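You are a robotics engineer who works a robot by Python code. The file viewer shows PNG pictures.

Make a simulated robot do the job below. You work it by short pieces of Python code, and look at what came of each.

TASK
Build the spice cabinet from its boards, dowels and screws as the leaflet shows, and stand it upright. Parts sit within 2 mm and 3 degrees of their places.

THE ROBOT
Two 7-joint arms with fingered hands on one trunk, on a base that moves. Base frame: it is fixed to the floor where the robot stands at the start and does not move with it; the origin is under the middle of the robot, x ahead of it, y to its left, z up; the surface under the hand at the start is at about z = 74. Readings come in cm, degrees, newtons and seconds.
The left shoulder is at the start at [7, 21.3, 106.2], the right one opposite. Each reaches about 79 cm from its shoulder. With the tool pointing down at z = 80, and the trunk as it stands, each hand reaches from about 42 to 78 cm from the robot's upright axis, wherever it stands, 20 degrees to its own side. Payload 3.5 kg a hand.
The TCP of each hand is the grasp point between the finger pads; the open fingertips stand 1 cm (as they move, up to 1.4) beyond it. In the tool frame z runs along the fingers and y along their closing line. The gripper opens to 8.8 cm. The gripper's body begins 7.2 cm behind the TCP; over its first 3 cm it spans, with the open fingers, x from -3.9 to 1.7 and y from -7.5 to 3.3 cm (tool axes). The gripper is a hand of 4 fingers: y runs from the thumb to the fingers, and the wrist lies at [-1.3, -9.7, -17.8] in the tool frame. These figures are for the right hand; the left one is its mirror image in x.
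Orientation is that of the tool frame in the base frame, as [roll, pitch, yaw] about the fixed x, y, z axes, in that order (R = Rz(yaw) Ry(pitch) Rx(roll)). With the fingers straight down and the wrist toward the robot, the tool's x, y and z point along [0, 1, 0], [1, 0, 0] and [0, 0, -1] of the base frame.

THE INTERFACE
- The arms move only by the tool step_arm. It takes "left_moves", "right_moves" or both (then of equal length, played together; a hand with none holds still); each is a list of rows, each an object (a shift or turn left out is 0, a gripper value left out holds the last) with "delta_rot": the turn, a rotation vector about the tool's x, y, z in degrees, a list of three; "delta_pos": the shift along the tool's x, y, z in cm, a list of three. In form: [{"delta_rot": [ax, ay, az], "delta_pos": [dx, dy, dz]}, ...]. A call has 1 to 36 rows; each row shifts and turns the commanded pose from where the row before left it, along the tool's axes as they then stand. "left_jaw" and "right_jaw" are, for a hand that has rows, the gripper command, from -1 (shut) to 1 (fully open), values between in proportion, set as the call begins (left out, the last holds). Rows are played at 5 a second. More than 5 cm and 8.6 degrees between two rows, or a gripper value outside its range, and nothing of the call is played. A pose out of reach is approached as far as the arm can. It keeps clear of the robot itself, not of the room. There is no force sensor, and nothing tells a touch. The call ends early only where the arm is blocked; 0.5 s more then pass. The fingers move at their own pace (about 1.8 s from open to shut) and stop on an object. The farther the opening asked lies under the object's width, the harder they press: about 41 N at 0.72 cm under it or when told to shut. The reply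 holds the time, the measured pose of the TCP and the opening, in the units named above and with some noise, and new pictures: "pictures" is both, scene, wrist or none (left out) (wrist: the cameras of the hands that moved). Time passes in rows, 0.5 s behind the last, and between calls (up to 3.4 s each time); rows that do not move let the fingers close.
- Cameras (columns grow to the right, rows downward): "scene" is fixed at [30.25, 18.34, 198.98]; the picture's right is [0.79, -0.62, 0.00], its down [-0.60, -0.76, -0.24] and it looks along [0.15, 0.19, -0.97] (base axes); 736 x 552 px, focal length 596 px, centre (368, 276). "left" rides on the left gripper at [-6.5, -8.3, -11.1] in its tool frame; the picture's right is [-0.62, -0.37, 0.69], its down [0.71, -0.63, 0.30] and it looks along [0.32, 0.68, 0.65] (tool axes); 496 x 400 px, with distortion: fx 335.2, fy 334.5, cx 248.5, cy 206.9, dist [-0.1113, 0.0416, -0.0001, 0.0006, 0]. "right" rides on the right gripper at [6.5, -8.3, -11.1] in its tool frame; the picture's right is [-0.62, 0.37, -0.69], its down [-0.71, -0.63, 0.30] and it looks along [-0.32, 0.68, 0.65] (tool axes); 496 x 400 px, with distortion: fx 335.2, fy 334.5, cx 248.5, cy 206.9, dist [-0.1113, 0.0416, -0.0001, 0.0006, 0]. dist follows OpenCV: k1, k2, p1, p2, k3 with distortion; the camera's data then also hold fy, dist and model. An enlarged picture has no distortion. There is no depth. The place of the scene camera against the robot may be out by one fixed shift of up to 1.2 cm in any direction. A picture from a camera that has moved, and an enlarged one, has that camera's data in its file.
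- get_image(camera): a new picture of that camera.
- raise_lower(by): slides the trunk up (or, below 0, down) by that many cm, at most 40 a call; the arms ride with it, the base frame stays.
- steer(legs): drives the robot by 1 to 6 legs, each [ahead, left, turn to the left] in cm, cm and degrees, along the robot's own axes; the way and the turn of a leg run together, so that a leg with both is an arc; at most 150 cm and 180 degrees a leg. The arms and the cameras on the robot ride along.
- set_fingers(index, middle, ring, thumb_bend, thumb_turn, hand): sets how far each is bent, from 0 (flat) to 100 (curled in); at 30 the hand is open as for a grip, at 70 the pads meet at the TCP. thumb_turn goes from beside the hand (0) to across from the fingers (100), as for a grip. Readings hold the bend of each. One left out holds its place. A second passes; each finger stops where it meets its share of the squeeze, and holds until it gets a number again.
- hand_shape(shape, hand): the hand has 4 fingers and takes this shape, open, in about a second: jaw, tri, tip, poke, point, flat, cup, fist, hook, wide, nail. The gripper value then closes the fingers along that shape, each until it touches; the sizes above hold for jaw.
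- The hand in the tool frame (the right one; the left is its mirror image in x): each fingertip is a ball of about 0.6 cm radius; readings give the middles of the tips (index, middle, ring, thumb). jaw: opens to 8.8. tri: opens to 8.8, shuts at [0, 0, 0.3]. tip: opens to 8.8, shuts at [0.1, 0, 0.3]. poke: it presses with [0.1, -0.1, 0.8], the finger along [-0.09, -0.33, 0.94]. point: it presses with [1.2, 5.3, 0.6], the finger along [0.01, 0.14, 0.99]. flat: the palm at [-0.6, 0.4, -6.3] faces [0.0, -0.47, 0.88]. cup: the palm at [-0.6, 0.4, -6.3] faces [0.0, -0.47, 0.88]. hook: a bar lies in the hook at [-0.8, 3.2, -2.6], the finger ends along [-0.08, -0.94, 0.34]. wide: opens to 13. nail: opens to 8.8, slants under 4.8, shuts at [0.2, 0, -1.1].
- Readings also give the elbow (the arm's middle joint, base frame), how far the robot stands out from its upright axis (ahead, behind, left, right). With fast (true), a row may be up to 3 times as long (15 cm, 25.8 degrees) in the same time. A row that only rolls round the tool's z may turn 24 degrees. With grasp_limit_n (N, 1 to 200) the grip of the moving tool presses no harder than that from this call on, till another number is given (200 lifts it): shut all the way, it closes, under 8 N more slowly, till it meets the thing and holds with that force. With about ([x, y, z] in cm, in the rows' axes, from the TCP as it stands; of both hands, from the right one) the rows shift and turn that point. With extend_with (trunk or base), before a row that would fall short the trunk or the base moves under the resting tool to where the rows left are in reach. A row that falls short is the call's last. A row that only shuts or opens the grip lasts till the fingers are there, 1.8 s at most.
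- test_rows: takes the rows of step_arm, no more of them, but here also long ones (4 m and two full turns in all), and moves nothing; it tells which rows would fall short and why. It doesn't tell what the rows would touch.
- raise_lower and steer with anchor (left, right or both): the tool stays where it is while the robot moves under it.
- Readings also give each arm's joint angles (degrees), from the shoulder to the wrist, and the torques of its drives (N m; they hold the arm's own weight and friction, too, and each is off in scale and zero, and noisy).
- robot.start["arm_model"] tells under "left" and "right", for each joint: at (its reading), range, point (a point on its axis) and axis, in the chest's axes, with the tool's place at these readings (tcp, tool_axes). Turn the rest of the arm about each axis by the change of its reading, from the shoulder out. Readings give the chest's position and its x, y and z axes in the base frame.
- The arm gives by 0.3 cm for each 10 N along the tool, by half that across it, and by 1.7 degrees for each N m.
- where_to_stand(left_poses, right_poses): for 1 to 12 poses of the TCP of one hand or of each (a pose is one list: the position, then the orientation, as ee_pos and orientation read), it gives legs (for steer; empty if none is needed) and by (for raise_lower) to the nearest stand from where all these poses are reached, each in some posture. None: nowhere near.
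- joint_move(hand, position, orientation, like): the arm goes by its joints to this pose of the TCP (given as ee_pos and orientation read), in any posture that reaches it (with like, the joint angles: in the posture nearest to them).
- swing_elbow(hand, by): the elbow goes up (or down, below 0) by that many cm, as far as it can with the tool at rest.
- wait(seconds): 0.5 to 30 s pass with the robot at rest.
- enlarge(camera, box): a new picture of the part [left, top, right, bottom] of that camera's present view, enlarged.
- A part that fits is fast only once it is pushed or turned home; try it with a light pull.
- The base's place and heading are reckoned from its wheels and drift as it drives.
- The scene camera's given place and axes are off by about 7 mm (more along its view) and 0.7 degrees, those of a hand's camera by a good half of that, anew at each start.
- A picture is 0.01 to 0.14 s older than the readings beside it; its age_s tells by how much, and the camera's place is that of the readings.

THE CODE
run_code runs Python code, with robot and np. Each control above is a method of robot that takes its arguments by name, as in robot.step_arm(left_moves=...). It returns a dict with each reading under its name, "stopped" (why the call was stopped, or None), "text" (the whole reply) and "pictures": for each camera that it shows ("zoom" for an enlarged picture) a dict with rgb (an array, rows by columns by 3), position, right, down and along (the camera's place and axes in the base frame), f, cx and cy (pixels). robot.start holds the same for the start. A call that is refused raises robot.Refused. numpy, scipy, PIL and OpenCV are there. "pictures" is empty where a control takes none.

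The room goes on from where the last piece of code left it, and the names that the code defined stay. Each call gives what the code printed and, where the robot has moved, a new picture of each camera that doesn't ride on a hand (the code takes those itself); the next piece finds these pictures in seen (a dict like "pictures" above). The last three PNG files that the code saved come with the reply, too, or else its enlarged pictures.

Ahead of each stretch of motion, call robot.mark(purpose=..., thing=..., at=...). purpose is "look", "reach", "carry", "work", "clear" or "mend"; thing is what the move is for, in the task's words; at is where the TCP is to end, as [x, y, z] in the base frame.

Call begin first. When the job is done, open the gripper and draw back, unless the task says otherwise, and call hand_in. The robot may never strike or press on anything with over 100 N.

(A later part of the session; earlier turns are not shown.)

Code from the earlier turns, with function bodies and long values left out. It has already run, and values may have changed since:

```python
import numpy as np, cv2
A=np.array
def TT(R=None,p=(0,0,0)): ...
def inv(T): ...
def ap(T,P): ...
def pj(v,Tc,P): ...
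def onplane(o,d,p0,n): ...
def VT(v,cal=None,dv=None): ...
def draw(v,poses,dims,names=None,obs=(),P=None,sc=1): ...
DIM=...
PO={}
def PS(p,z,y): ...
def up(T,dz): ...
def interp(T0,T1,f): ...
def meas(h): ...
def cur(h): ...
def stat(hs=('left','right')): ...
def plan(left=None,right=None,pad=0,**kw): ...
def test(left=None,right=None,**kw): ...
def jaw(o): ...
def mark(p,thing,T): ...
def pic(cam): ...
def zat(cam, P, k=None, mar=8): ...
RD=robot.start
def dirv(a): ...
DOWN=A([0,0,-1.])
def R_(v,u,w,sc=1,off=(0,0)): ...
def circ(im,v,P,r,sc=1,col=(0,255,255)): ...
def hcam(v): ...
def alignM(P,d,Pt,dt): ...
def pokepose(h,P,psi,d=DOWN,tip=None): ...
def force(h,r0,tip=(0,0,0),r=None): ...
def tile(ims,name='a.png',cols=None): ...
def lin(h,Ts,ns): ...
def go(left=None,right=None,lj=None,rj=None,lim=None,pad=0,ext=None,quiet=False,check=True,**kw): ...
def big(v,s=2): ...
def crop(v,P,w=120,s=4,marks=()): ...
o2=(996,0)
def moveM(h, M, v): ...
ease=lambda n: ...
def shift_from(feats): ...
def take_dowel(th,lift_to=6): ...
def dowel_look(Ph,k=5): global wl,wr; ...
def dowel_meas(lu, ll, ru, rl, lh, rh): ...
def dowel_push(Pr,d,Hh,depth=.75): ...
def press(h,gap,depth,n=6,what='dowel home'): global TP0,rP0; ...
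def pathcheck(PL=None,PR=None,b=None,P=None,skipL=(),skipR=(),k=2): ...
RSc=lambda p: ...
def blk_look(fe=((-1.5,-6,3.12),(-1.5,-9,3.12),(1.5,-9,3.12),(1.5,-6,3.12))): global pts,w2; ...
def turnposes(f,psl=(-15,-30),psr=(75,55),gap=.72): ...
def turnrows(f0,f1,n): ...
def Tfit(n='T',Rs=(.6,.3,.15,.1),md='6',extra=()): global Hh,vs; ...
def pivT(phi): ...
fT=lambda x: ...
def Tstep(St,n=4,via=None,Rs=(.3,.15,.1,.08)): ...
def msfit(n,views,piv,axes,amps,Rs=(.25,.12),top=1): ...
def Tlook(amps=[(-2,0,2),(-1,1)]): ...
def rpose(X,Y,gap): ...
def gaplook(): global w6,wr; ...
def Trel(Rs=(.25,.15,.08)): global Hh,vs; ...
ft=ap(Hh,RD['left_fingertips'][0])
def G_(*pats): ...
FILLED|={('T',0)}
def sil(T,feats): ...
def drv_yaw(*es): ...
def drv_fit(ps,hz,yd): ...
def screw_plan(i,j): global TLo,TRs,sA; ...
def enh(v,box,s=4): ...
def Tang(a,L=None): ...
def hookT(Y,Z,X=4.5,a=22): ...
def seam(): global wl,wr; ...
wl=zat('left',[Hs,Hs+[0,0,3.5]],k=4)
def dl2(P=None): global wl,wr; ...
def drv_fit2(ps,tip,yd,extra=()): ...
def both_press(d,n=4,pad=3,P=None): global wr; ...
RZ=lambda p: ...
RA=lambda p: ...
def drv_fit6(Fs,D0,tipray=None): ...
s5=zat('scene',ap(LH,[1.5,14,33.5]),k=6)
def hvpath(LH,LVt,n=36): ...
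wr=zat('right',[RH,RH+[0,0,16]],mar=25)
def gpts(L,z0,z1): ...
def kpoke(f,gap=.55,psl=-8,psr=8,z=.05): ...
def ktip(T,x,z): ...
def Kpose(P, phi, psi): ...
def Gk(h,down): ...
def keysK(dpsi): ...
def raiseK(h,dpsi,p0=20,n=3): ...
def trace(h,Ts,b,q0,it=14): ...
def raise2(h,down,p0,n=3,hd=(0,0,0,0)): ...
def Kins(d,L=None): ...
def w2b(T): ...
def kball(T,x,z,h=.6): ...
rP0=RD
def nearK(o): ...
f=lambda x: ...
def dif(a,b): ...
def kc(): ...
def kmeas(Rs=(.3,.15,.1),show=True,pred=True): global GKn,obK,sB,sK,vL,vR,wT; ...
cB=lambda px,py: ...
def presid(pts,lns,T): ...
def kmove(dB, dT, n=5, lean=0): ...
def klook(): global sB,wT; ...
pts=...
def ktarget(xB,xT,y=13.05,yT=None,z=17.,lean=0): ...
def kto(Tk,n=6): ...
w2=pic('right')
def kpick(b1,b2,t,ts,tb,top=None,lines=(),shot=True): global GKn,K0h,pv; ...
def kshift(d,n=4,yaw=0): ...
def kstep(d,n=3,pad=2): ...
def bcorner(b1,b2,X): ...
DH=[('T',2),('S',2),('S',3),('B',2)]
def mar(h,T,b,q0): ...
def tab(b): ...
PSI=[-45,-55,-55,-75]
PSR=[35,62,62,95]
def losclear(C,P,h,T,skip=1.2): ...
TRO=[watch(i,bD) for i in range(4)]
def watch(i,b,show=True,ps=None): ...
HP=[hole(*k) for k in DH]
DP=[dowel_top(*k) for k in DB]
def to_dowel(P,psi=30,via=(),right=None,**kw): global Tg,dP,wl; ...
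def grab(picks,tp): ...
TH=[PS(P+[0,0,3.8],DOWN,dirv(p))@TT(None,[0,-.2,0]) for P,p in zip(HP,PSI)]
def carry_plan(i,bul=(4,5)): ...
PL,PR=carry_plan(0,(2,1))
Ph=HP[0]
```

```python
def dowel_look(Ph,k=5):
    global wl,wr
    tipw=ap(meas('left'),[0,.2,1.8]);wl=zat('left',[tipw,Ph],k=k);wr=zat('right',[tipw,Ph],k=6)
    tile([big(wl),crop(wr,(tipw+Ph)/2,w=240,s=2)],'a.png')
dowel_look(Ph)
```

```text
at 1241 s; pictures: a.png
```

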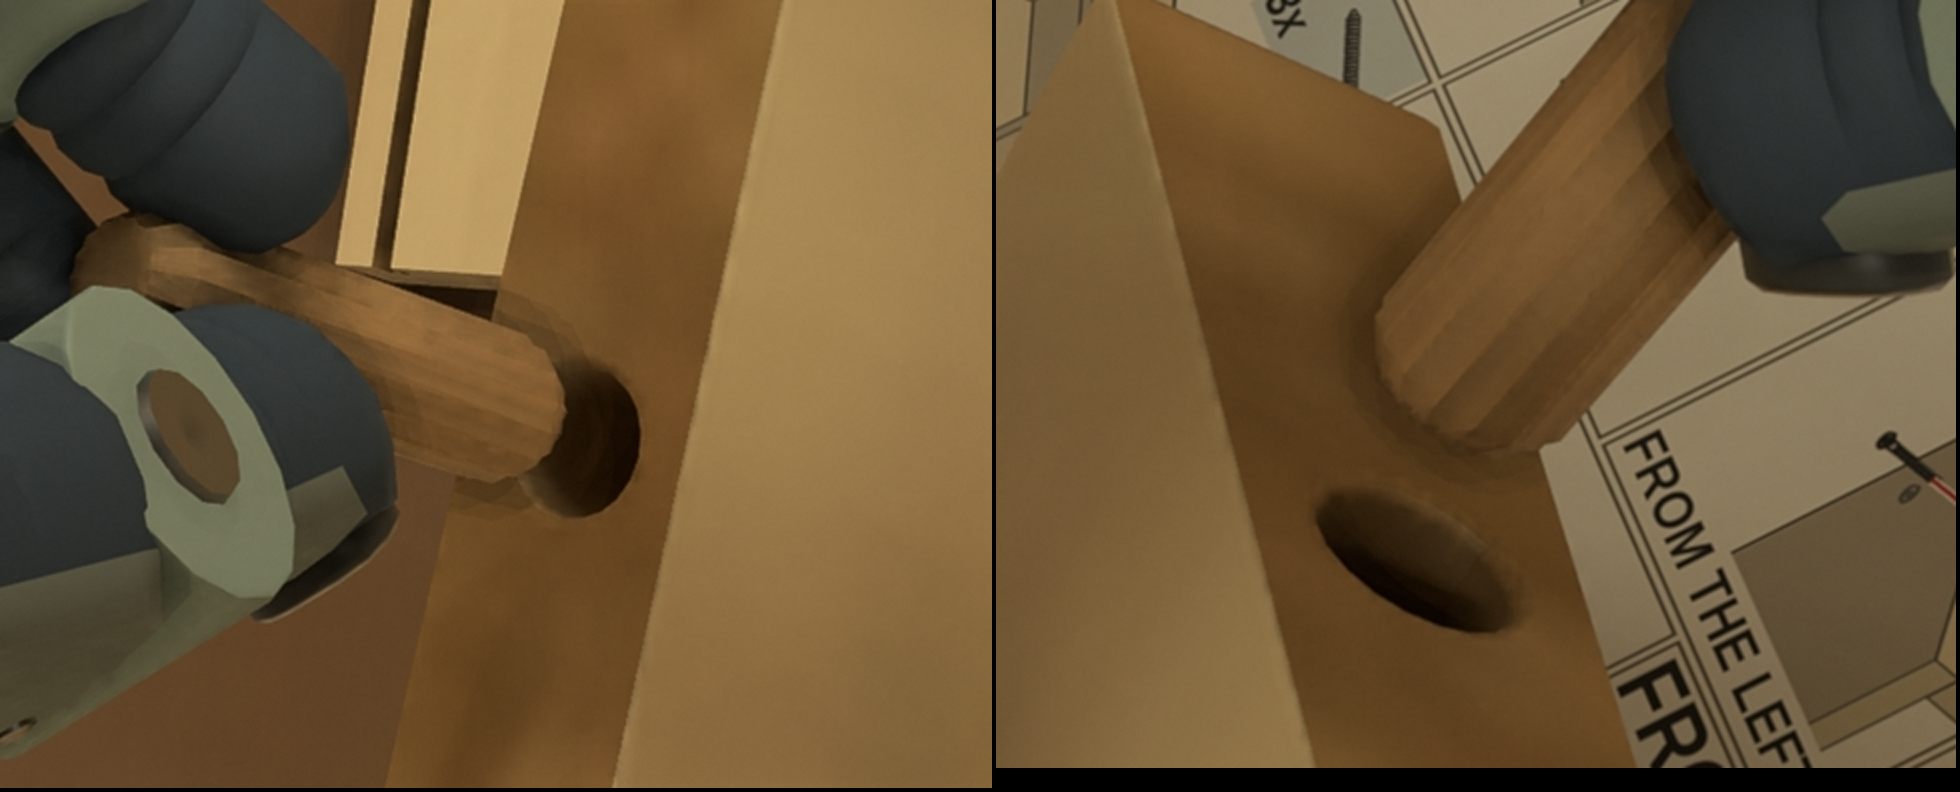

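```python
Pr,d,Hh=dowel_meas([(285,248),(525,331)],[(397,456),(490,482)],[(1622,10),(1385,295)],[(1732,240),(1560,440)],(581,442),(1415,558))
```

```text
dir [-0.084  0.029 -0.996] lean 5.1 rim-hole [-0.29 -0.04  1.1 ] [0.076 0.076 0.059 0.059] hole [ 71.64  11.61 100.25] in hand [0.09 0.21 2.77] [-0.036 -0.081  0.996]
at 1241 s; pictures: none, as the robot has not moved
```

```python
def dowel_align(Pr,d,Hh,h=.5):
    T1=moveM('left',alignM(Pr,d,Hh+[0,0,h],DOWN),wl);go(left=lin('left',[T1],[4]));dowel_look(Ph)
dowel_align(Pr,d,Hh)
```

```text
left t 1242 p [ 71.28  11.68 103.5 ] dp [-0.05 -0.06 -0.15] dr [0.08 0.05 0.32] open 0.33 q [128, -16, -15, 52, -39, -26, 10] elb [ 37.  30. 125.]
at 1242 s; pictures: scene, a.png
```

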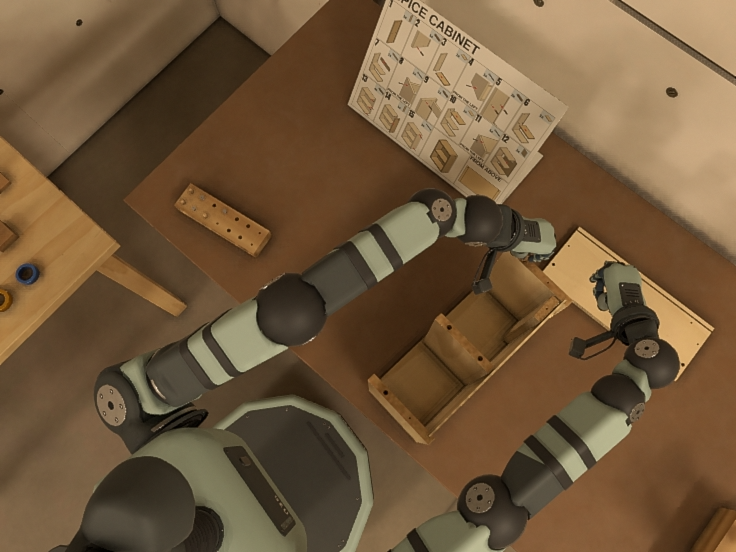

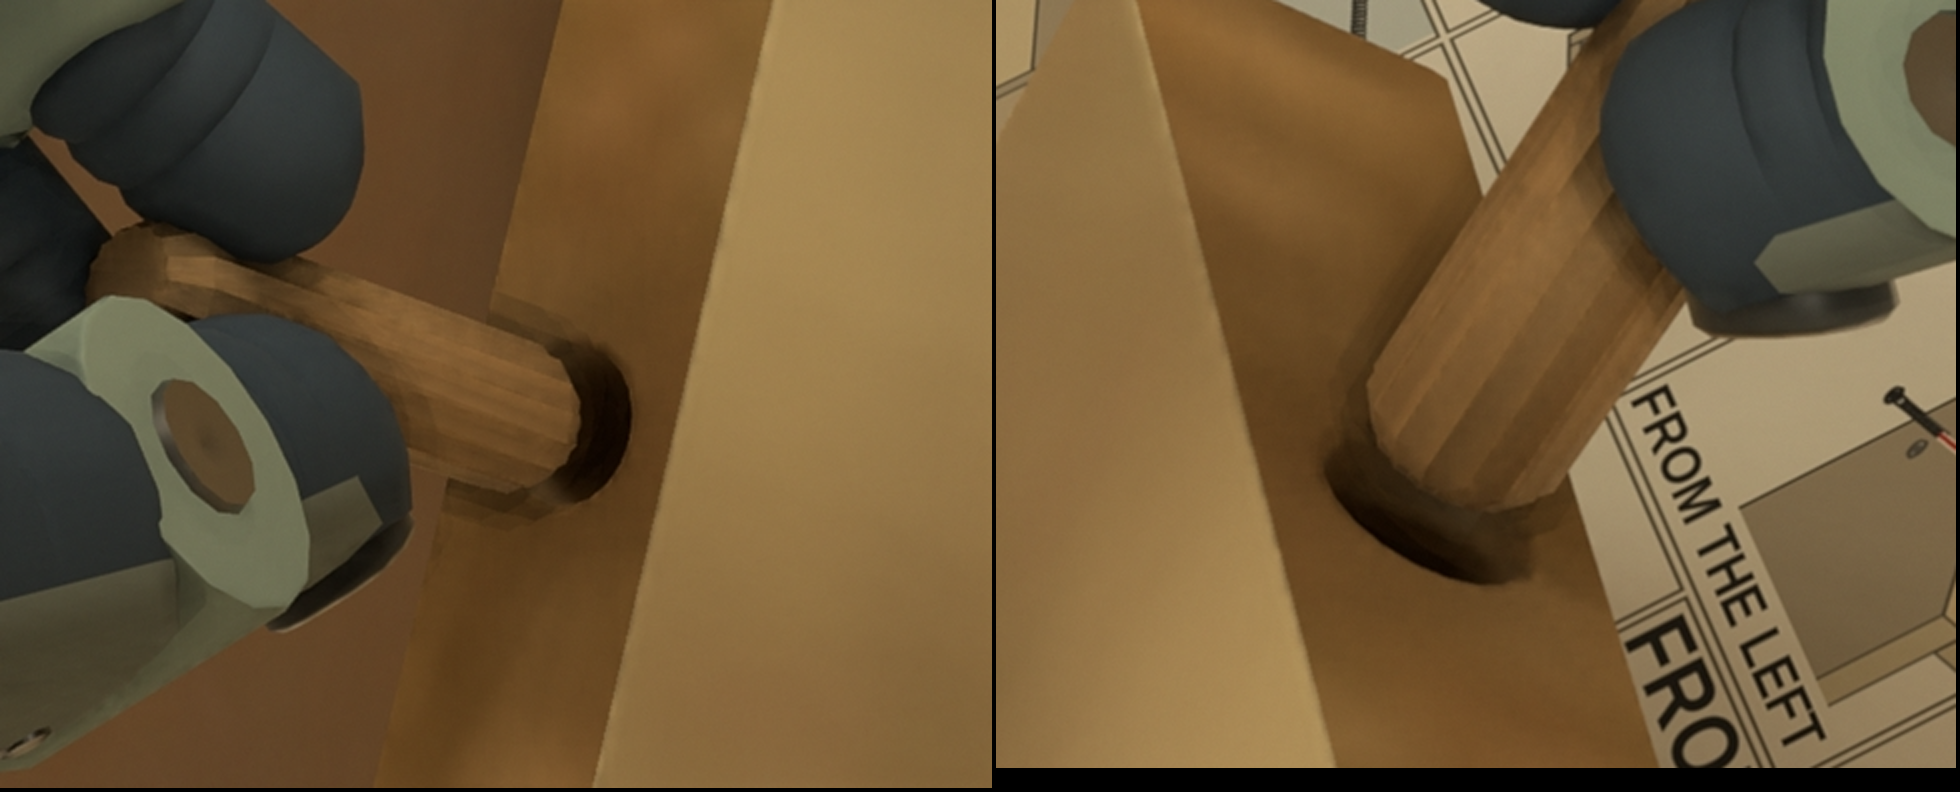

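```python
Pr,d,Hh=dowel_meas([(300,256),(540,341)],[(412,465),(505,492)],[(1575,68),(1373,368)],[(1686,300),(1561,487)],(572,426),(1428,511))
assert np.linalg.norm((Pr-Hh)[:2])<.3 and -d[2]>.995
dowel_push(Pr,d,Hh,.7);stat('left')
```

```text
dir [ 0.002  0.008 -1.   ] lean 0.5 rim-hole [-0.05  0.04  0.47] [0.003 0.003 0.011 0.011] hole [ 71.66  11.54 100.33] in hand [0.07 0.19 2.84] [-0.03  -0.083  0.996]
left t 1244 p [ 71.42  11.7  102.47] dp [ 0.03 -0.03 -0.01] dr [-0.03  0.09  0.31] open 0.26 q [127, -16, -15, 53, -38, -24, 9] elb [ 37.  30. 125.]
[[-0.79, 0.59, 0.26], [0.75, 0.6, 0.18], [2.08, -0.49, -5.19], [0.03, -0.66, 0.21]]
left t 1244 p [ 71.42  11.7  102.47] dp [ 0.03 -0.03 -0.01] dr [-0.03  0.09  0.31] open 0.26 q [127, -16, -15, 53, -38, -24, 9] elb [ 37.  30. 125.]
at 1244 s; pictures: scene, a.png
```

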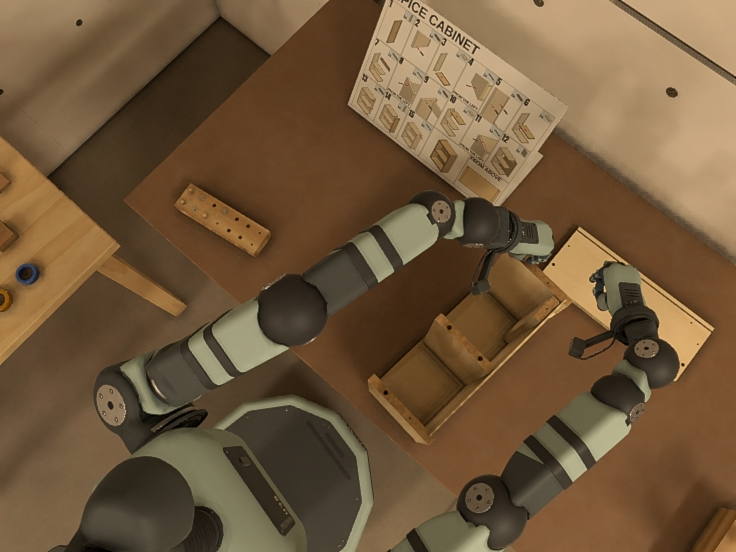

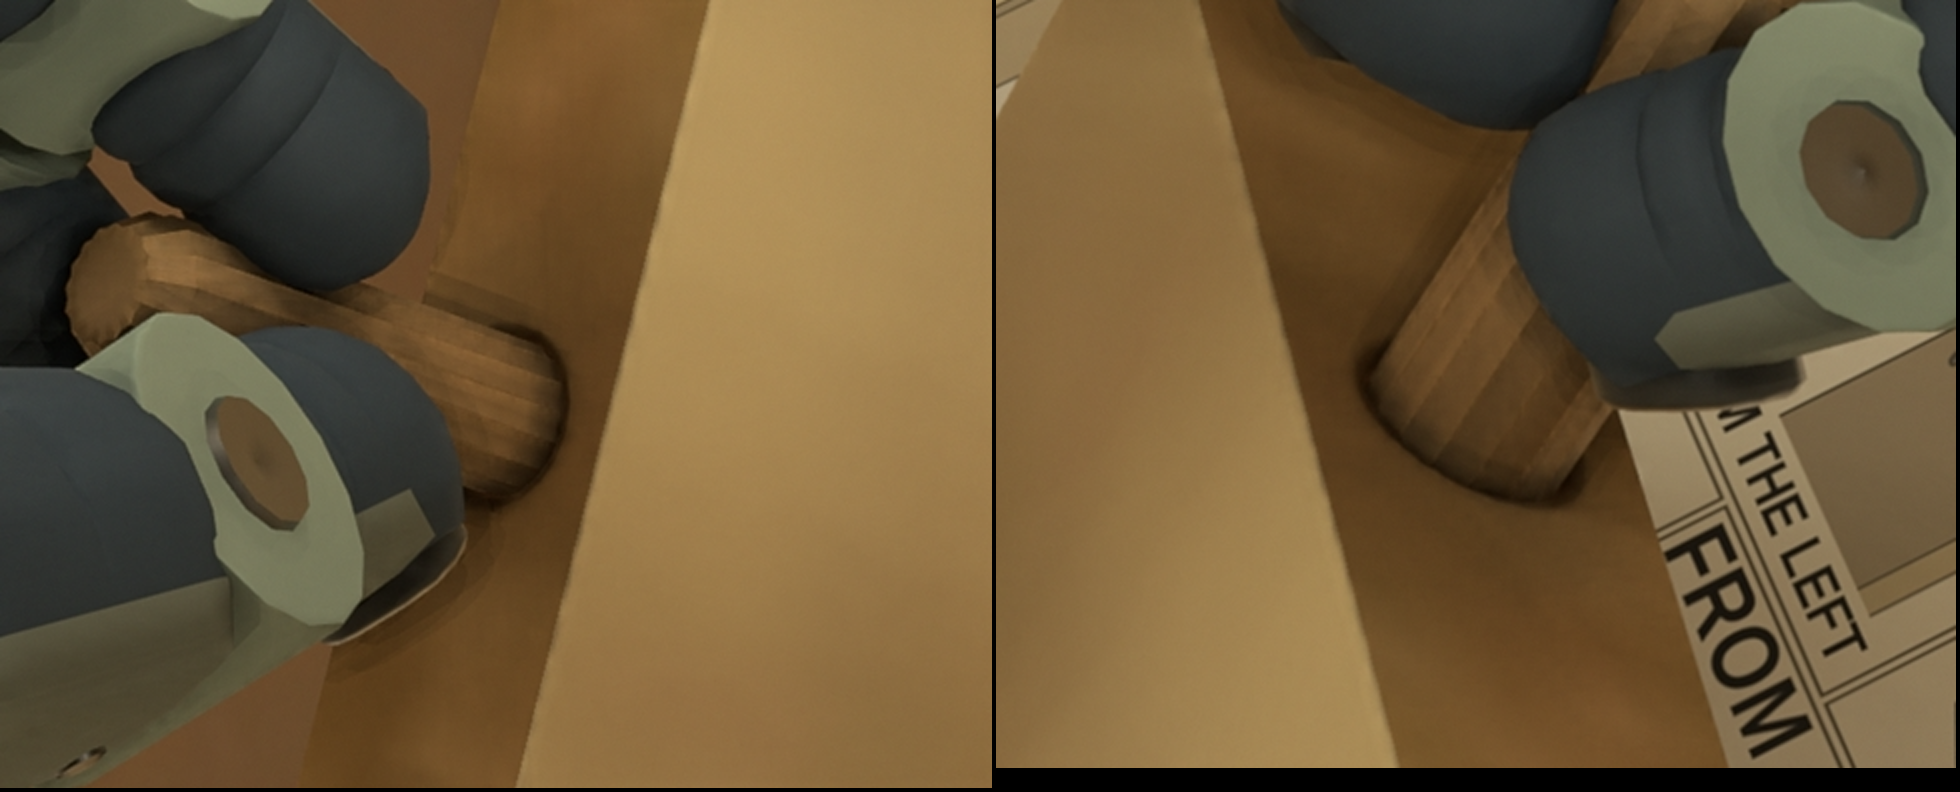

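```python
def leave_plan(i,nxt,bul=(1,2)):
    T0=cur('left');Tg_=PS(nxt+[0,0,-.2],DOWN,dirv(30));at=lambda f_,du,z:TT(interp(T0,Tg_,f_)[:3,:3],[*(interp(T0,Tg_,f_)[:2,3]+[du,0]),z])
    W=[(up(T0,3),10),at(.25,bul[0],108),at(.55,bul[1],104),at(.85,bul[1]*.6,92),up(Tg_,7),(up(Tg_,1.9),8)]
    PL=[T0]*3+list(plan(left=W,v=24)['left'])
    Tp=pokepose('right',Hh+[0,0,3.55],PSR[i]);Tr=cur('right')
    pr=list(plan(right=[(up(interp(Tr,Tp,.35),2),10),(up(interp(Tr,Tp,.8),1.6),10),(Tp,6)])['right']);PR=[Tr]*8+pr;PR+=[Tp]*(len(PL)-len(PR))
    PL+=[PL[-1]]*(len(PR)-len(PL));PL,PR=A(PL),A(PR);pathcheck(PL,PR,skipL=(DH[i][0],'blk'),k=3);return PL,PR,Tg_
def leave(PL,PR,Tg_,nxt):
    global dP,wl
    mark('reach','dowel (next one); right finger to the set dowel',Tg_);go(left=PL,right=PR,lj=jaw(1.6));dP=nxt;wl=zat('left',[dP,dP+[0,0,2]],k=5)
def rpoke_look(P):
    global wr,s5,ft
    wr=zat('right',[P,P+[0,0,1]],k=5);s5=zat('scene',P,k=6);ft=ap(hcam(wr),RD['right_fingertips'][0])
    im=big(wr).copy();circ(im,wr,ft,.6,2)
    for q in pj(wr,VT(wr),A([Hh,P])): cv2.drawMarker(im,tuple(((q+.5)*2-.5).round().astype(int)),(255,0,255),0,15,1)
    tile([im,crop(s5,P,w=120,s=4,marks=[P,ft])],'b.png');print('ball-hole',(ft-Hh).round(2))
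FILLED.add(DH[0]);PL,PR,Tg_=leave_plan(0,DP[1]);leave(PL,PR,Tg_,DP[1])
blk_look(fe=((-1.5,0,3.12),(-1.5,-3,3.12),(1.5,-3,3.12),(1.5,3,3.12)));rpoke_look(Hh+[0,0,2.65])
```

```text
margin L [27, 28, 37, 25, 15, -6, 15, 20, 22]
margin R [23, 23, 23, 29, 33, 34, 34, 34, 35]
world L [6, 6, 11, 16, 22, 22, 14, 8, 5]
world R [2, 2, 2, 1, 2, 3, 3, 3, 3]
pair [3, 3, 10, 23, 29, 35, 45, 49, 49]
left t 1251 p [43.41 69.03 79.98] dp [-0.06 -0.09 -0.17] dr [-0.32  0.16  0.19] open 1.6 q [143, 39, -55, 123, -26, 28, -23] elb [ 32.  59. 126.]
right t 1251 p [ 71.58  11.31 104.69] dp [-0.05  0.01  0.03] dr [-0.22  0.02  0.09] open 0.0 q [117, 10, 51, 56, 10, -28, -52] elb [ 33.  -8. 122.]
ball-hole [-0.09 -0.04  4.2 ]
at 1251 s; pictures: scene, a.png, b.png
```

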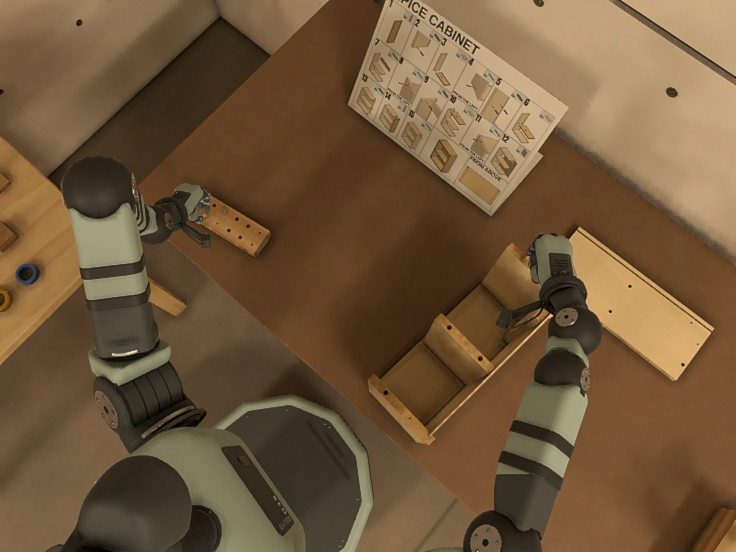

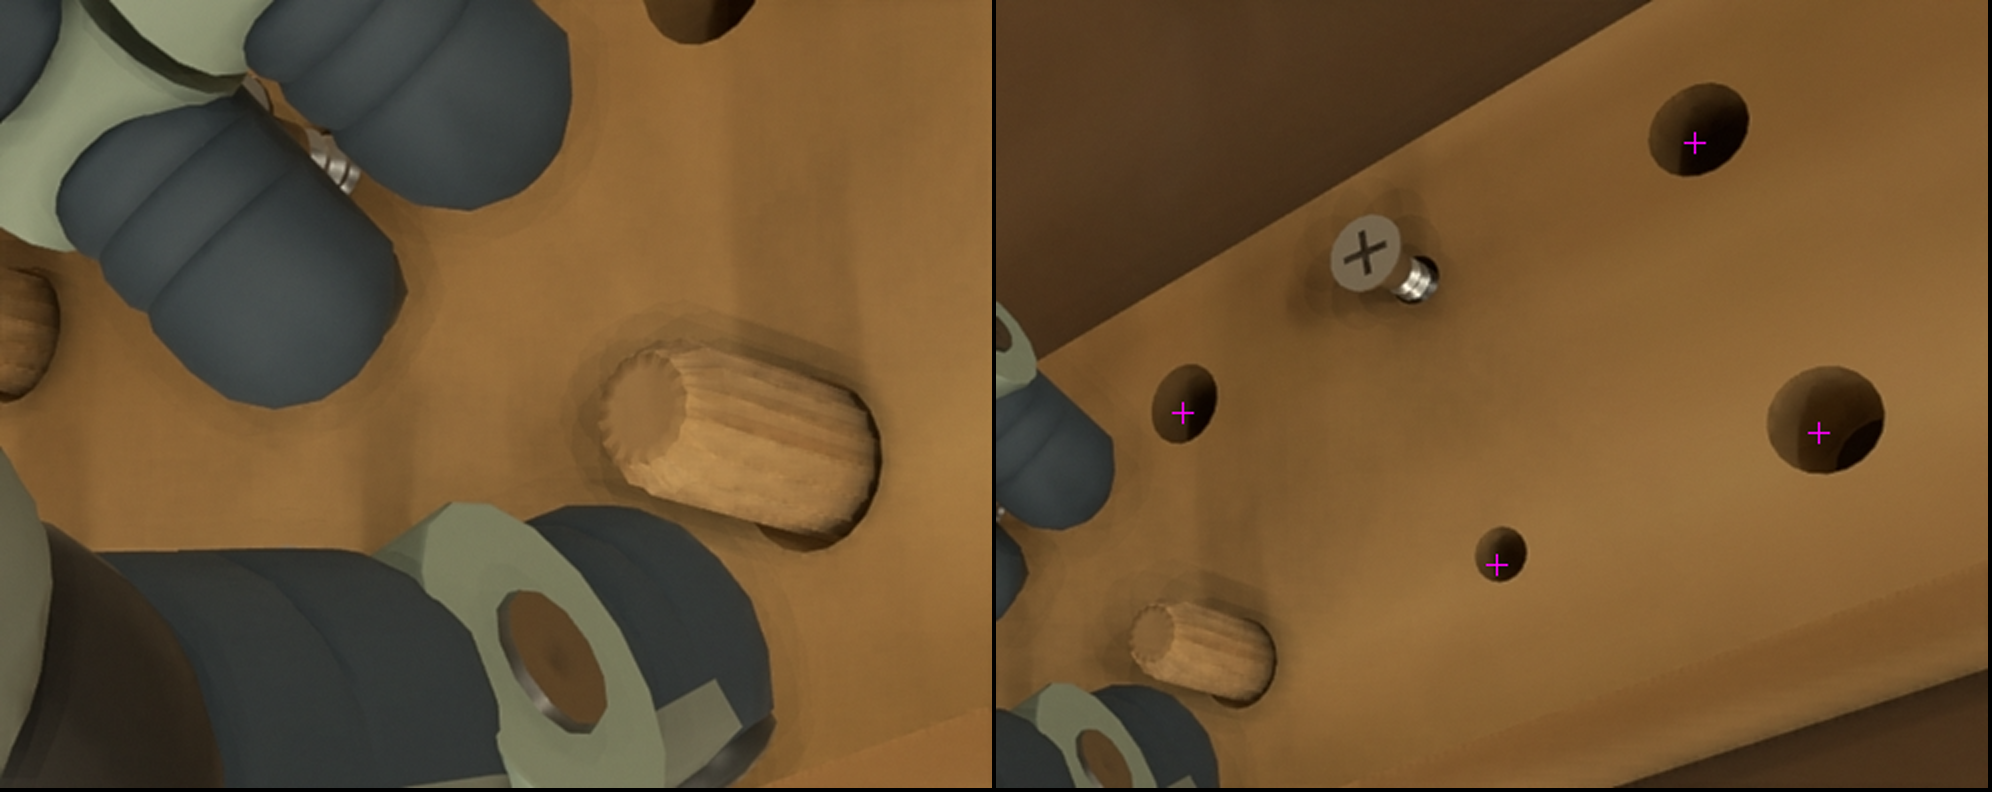

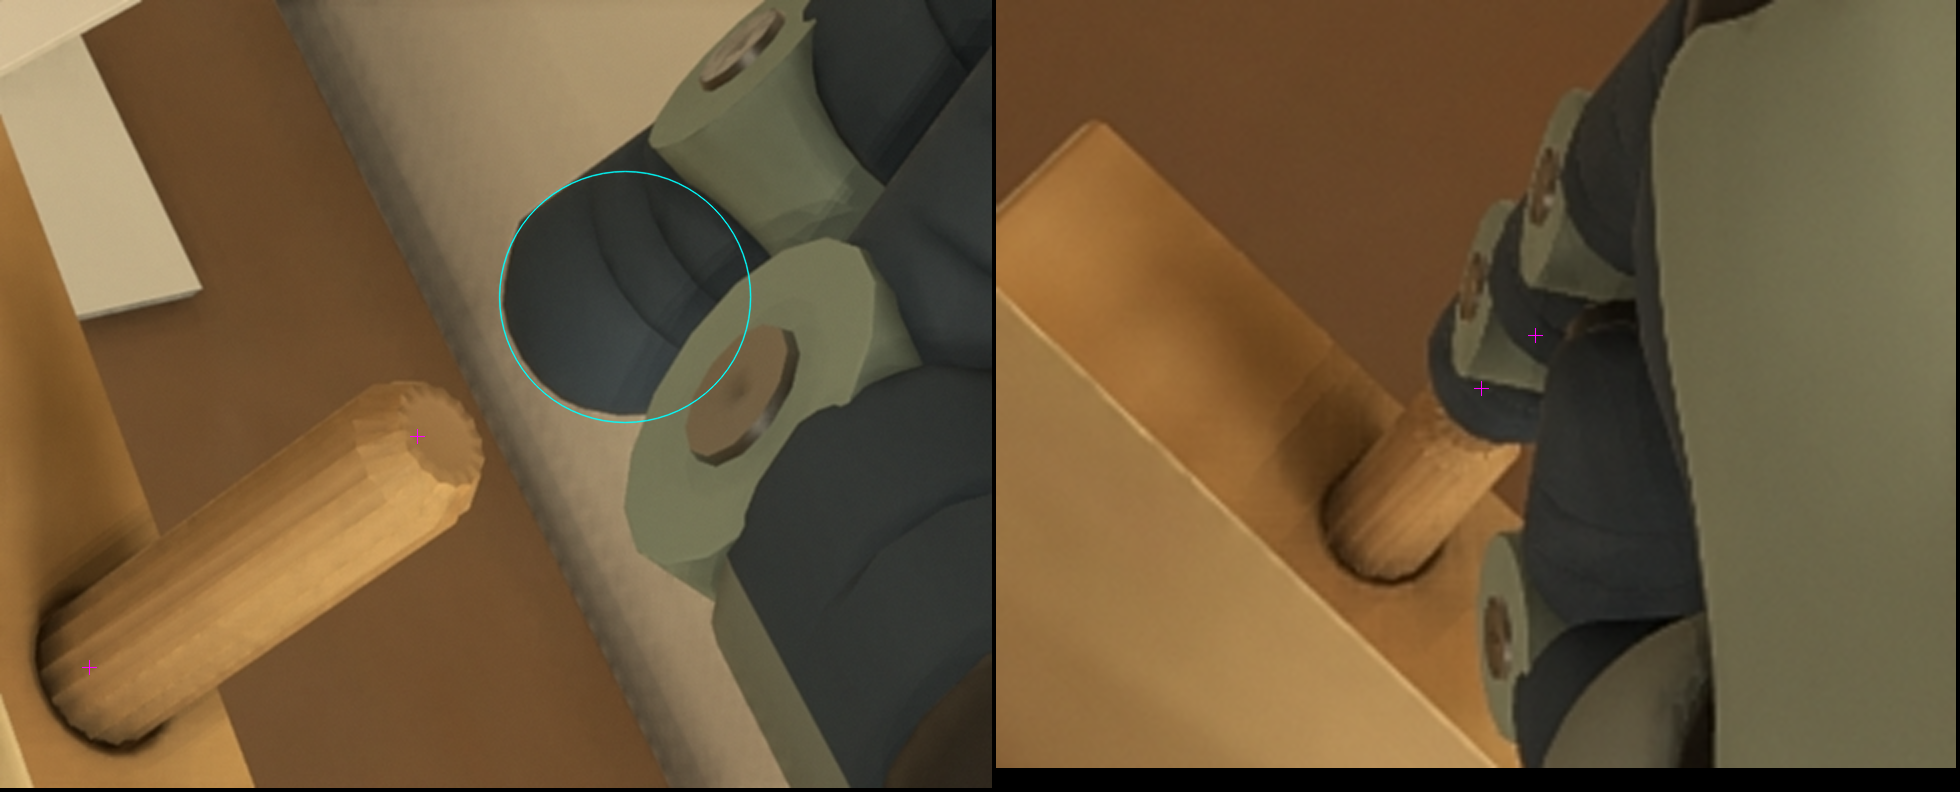

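```python
grab([(1501,554),(1825,419),(1698,129),(1184,403)],(643,408))
press('right',.8,2.7,n=8)
wr=zat('right',Hh+[0,0,.8],k=5);tile([crop(wr,Hh+[0,0,.8],w=240,s=2,marks=[Hh+[0,0,z] for z in(0,1,2)])],'b.png');stat('right')
```

```text
[ 0.06 -0.09  0.09] [0.006, 0.009, 0.01, 0.012]
[-0.02  0.22  1.56]
left open 0.45 [[-0.86, 0.7, 0.32], [0.72, 0.73, 0.35], [2.07, -0.48, -5.0], [-0.04, -0.64, 0.25]] [70.0, 70.0, 98.0, 68.0, 100.0]
left t 1256 p [43.49 69.05 82.39] dp [-0.19 -0.17  0.  ] dr [-0.24  0.21  0.19] open 0.08 q [146, 35, -58, 124, -26, 26, -22] elb [ 32.  58. 128.]
[[-0.71, 0.78, 0.4], [0.64, 0.69, 0.28], [2.15, -0.55, -5.17], [-0.02, -0.73, 0.31]] [68.0, 70.0, 99.0, 70.0, 100.0]
F [ -6.   -2.9 -19.6] moved [ 0.1  -0.02 -1.71] [0.18, -0.05, 0.21]
right t 1258 p [ 71.68  11.29 102.98] dp [ 0.05 -0.    1.82] dr [ 0.26 -1.12  0.09] open 0.0 q [115, 10, 51, 57, 7, -25, -53] elb [ 33.  -8. 121.]
at 1258 s; pictures: scene, a.png, b.png
```

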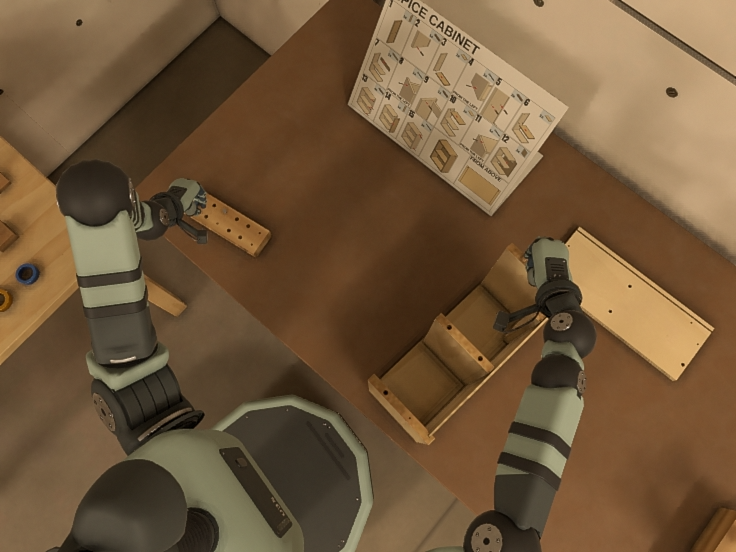

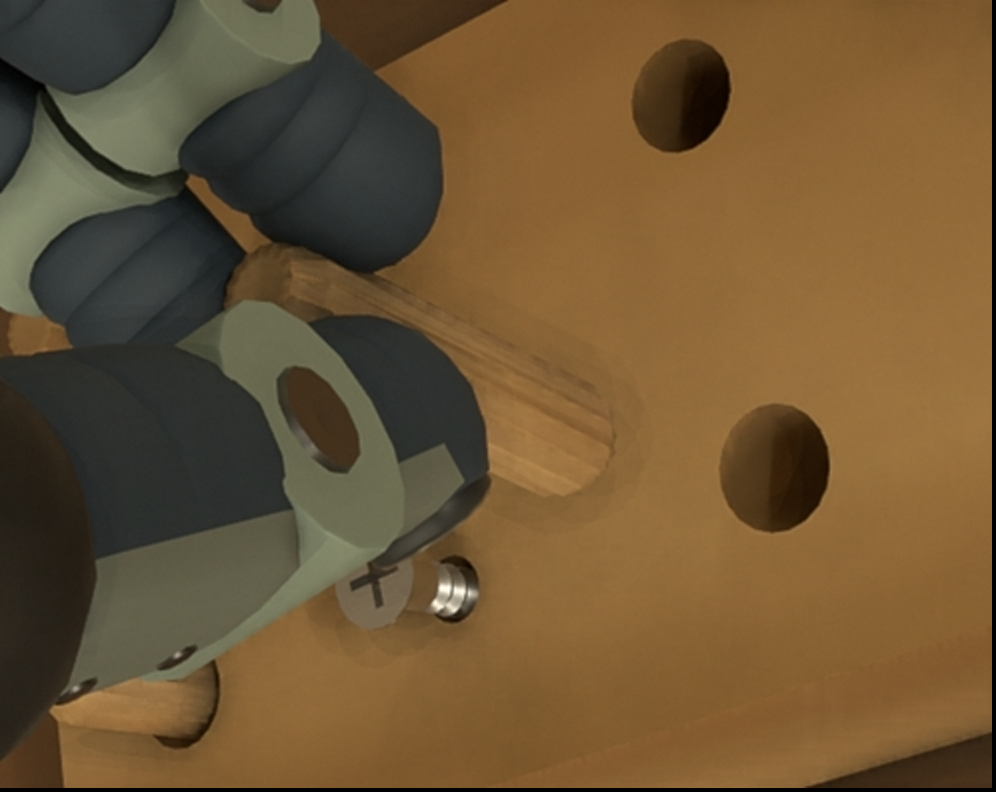

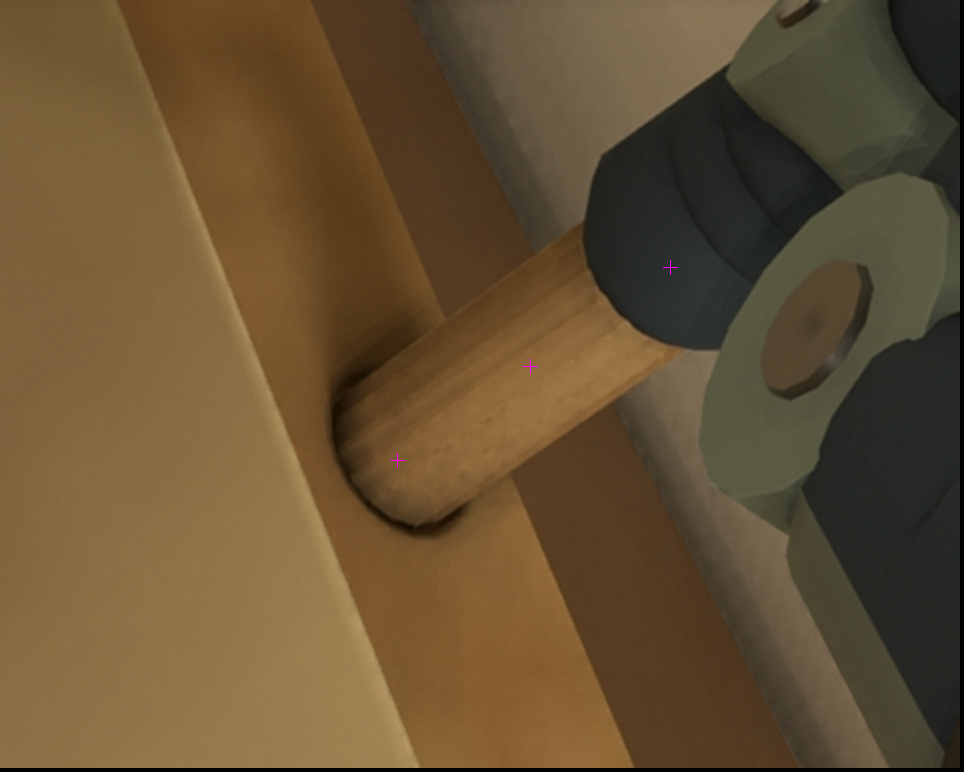

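```python
def more(h,d,n=4):
    m0=meas(h);go(**{h:lin(h,[up(cur(h),-d)],[n])},pad=1,quiet=True);m=meas(h)
    print('F',force(h,rP0),'moved',(m[:3,3]-m0[:3,3]).round(2),'lag',(m[:3,3]-cur(h)[:3,3]).round(2),RD[h+'_fingertips'][0],'chest',RD['chest position'],RD['chest axes'][2])
def hlook(P):
    global wr
    wr=zat('right',P+[0,0,.8],k=5);tile([crop(wr,P+[0,0,.8],w=240,s=2,marks=[P+[0,0,z] for z in(0,1,2)])],'b.png')
more('right',1.6,5);hlook(Hh);stat('left')
```

```text
F [-11.9  -4.7 -31.1] moved [-0.05  0.13 -0.67] lag [-0.    0.13  2.75] [0.21, 0.15, 0.29] chest [-0.83, 22.38, 110.57] [-0.0021, 0.0013, 1.0]
left t 1260 p [43.17 69.31 82.48] dp [-0.5   0.09  0.09] dr [-0.    0.    0.19] open 0.28 q [145, 36, -57, 124, -26, 26, -22] elb [ 32.  57. 128.]
at 1260 s; pictures: scene, b.png
```

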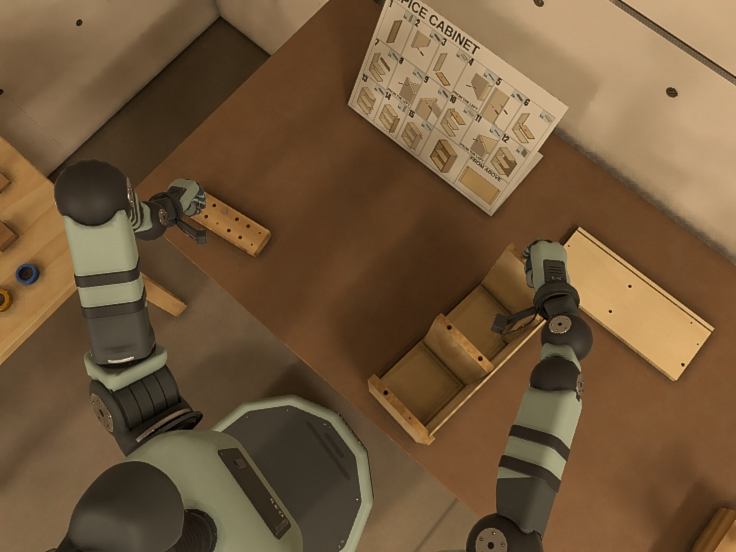

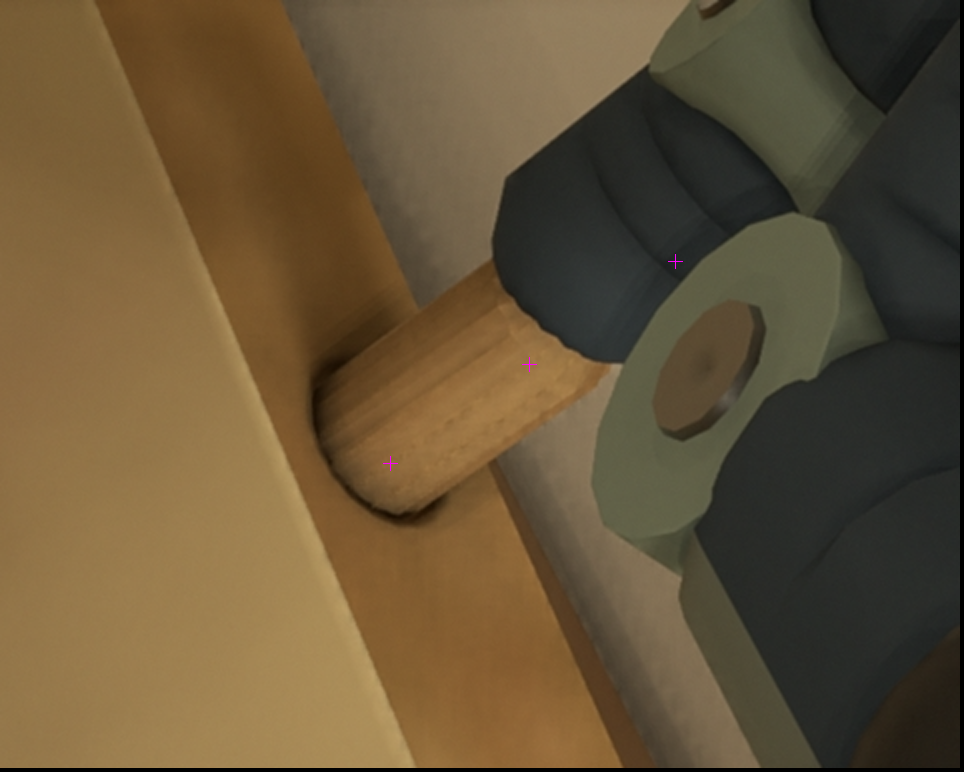

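```python
more('right',1.0,4);hlook(Hh);print((ap(meas('right'),RD['right_fingertips'][0])-Hh).round(2))
```

```text
F [-13.3  -5.  -38. ] moved [-0.07  0.02 -0.21] lag [-0.07  0.15  3.54] [0.21, 0.15, 0.29] chest [-1.21, 22.37, 110.41] [-0.0035, 0.001, 1.0]
[-0.04  0.24  1.57]
at 1261 s; pictures: scene, b.png
```

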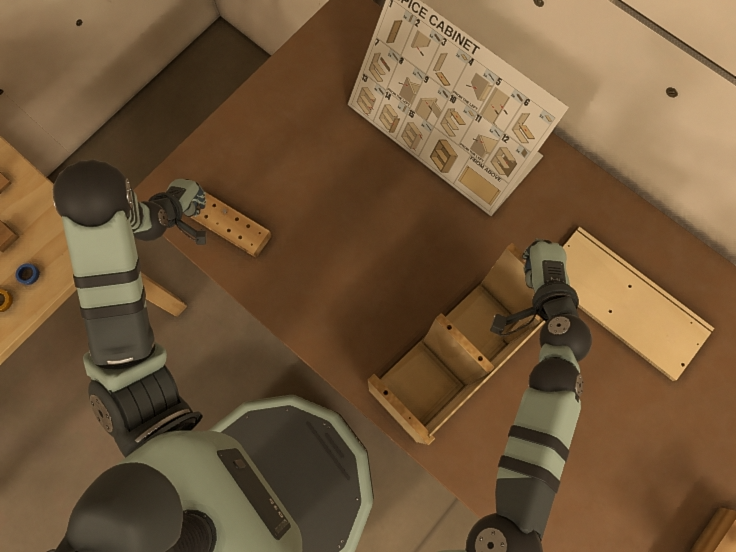

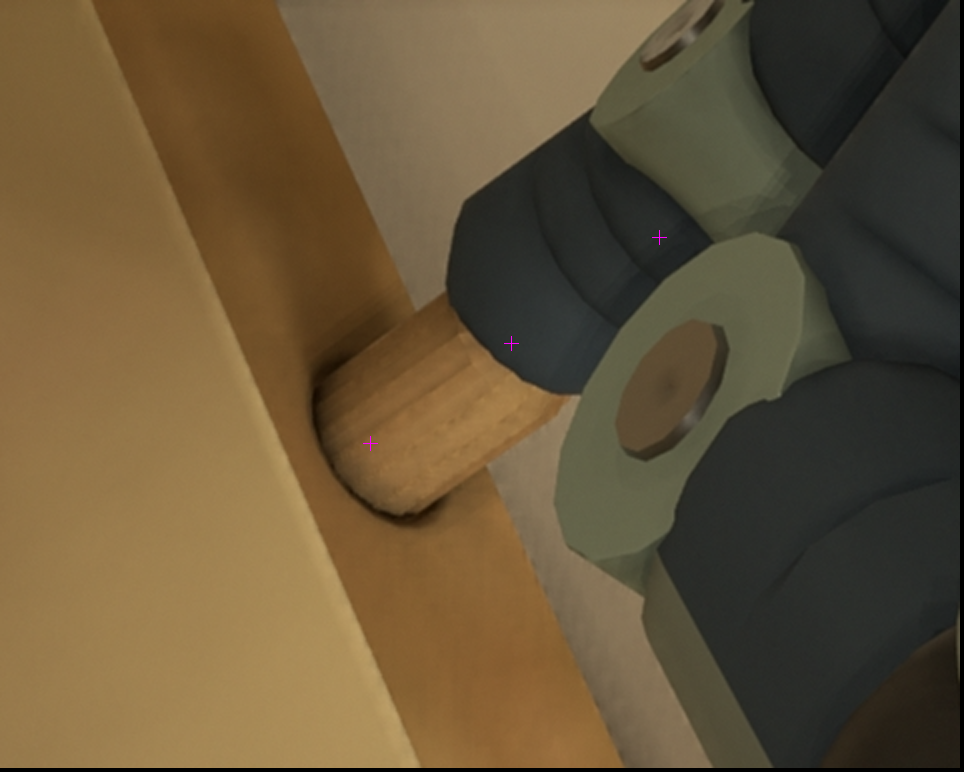

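```python
def carry_plan(i,bul=(4,5),rlift=6.0,show=True):
    Th=TH[i];T0=cur('left');at=lambda f_,du,z:TT(interp(T0,Th,f_)[:3,:3],[*(interp(T0,Th,f_)[:2,3]+[du,0]),z])
    W=[at(.15,bul[0]*.6,93),at(.45,bul[0],105),at(.75,bul[1],109),up(Th,3.5),(Th,8)]
    PL=list(plan(left=W,v=24)['left']);Tr=up(cur('right'),rlift);Tm=interp(Tr,TRO[i],.6);Tm[2,3]=max(Tr[2,3],TRO[i][2,3])+1.5
    PR=list(plan(right=[(Tr,10),Tm,(TRO[i],12)],v=16)['right']);n=max(len(PL),len(PR));PL=A(PL+[PL[-1]]*(n-len(PL)));PR=A(PR+[PR[-1]]*(n-len(PR)))
    pathcheck(PL,PR,skipL=(DH[i][0],));return PL,PR
PL,PR=carry_plan(1,(5,6));Ph=HP[1];mark('carry','dowel (shelf, front hole)',TH[1])
go(left=PL,right=PR);dowel_look(Ph);print(RD['left_fingertips'])
tile([big(draw(pic('left'),PO,DIM,['T','S','Ra'])),big(draw(pic('right'),PO,DIM,['T','S','Ra']))],'b.png')
```

```text
margin L [20, 15, 12, 10, 6, 5, 4, 29, 32, 33]
margin R [35, 35, 39, 49, 51, 52, 52, 52, 52, 52]
world L [5, 11, 17, 23, 23, 20, 14, 11, 7, 6]
world R [1, 1, 3, 3, 3, 3, 3, 3, 3, 3]
pair [39, 36, 33, 35, 32, 23, 13, 5, 3, 3]
left t 1266 p [ 53.91  13.69 104.09] dp [-0.03 -0.21 -0.19] dr [ 0.11 -0.16  0.09] open 0.28 q [159, -11, 7, 102, -27, -19, -13] elb [ 26.  33. 136.]
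right t 1266 p [ 60.02   4.16 105.66] dp [-0.05  0.08  0.18] dr [ 0.01 -0.22  0.07] open 0.0 q [129, 34, 49, 87, 8, -30, -64] elb [ 24. -19. 125.]
[[-0.77, 0.68, 0.32], [0.76, 0.52, 0.3], [2.03, -0.49, -5.12], [0.03, -0.6, 0.22]]
at 1266 s; pictures: scene, a.png, b.png
```

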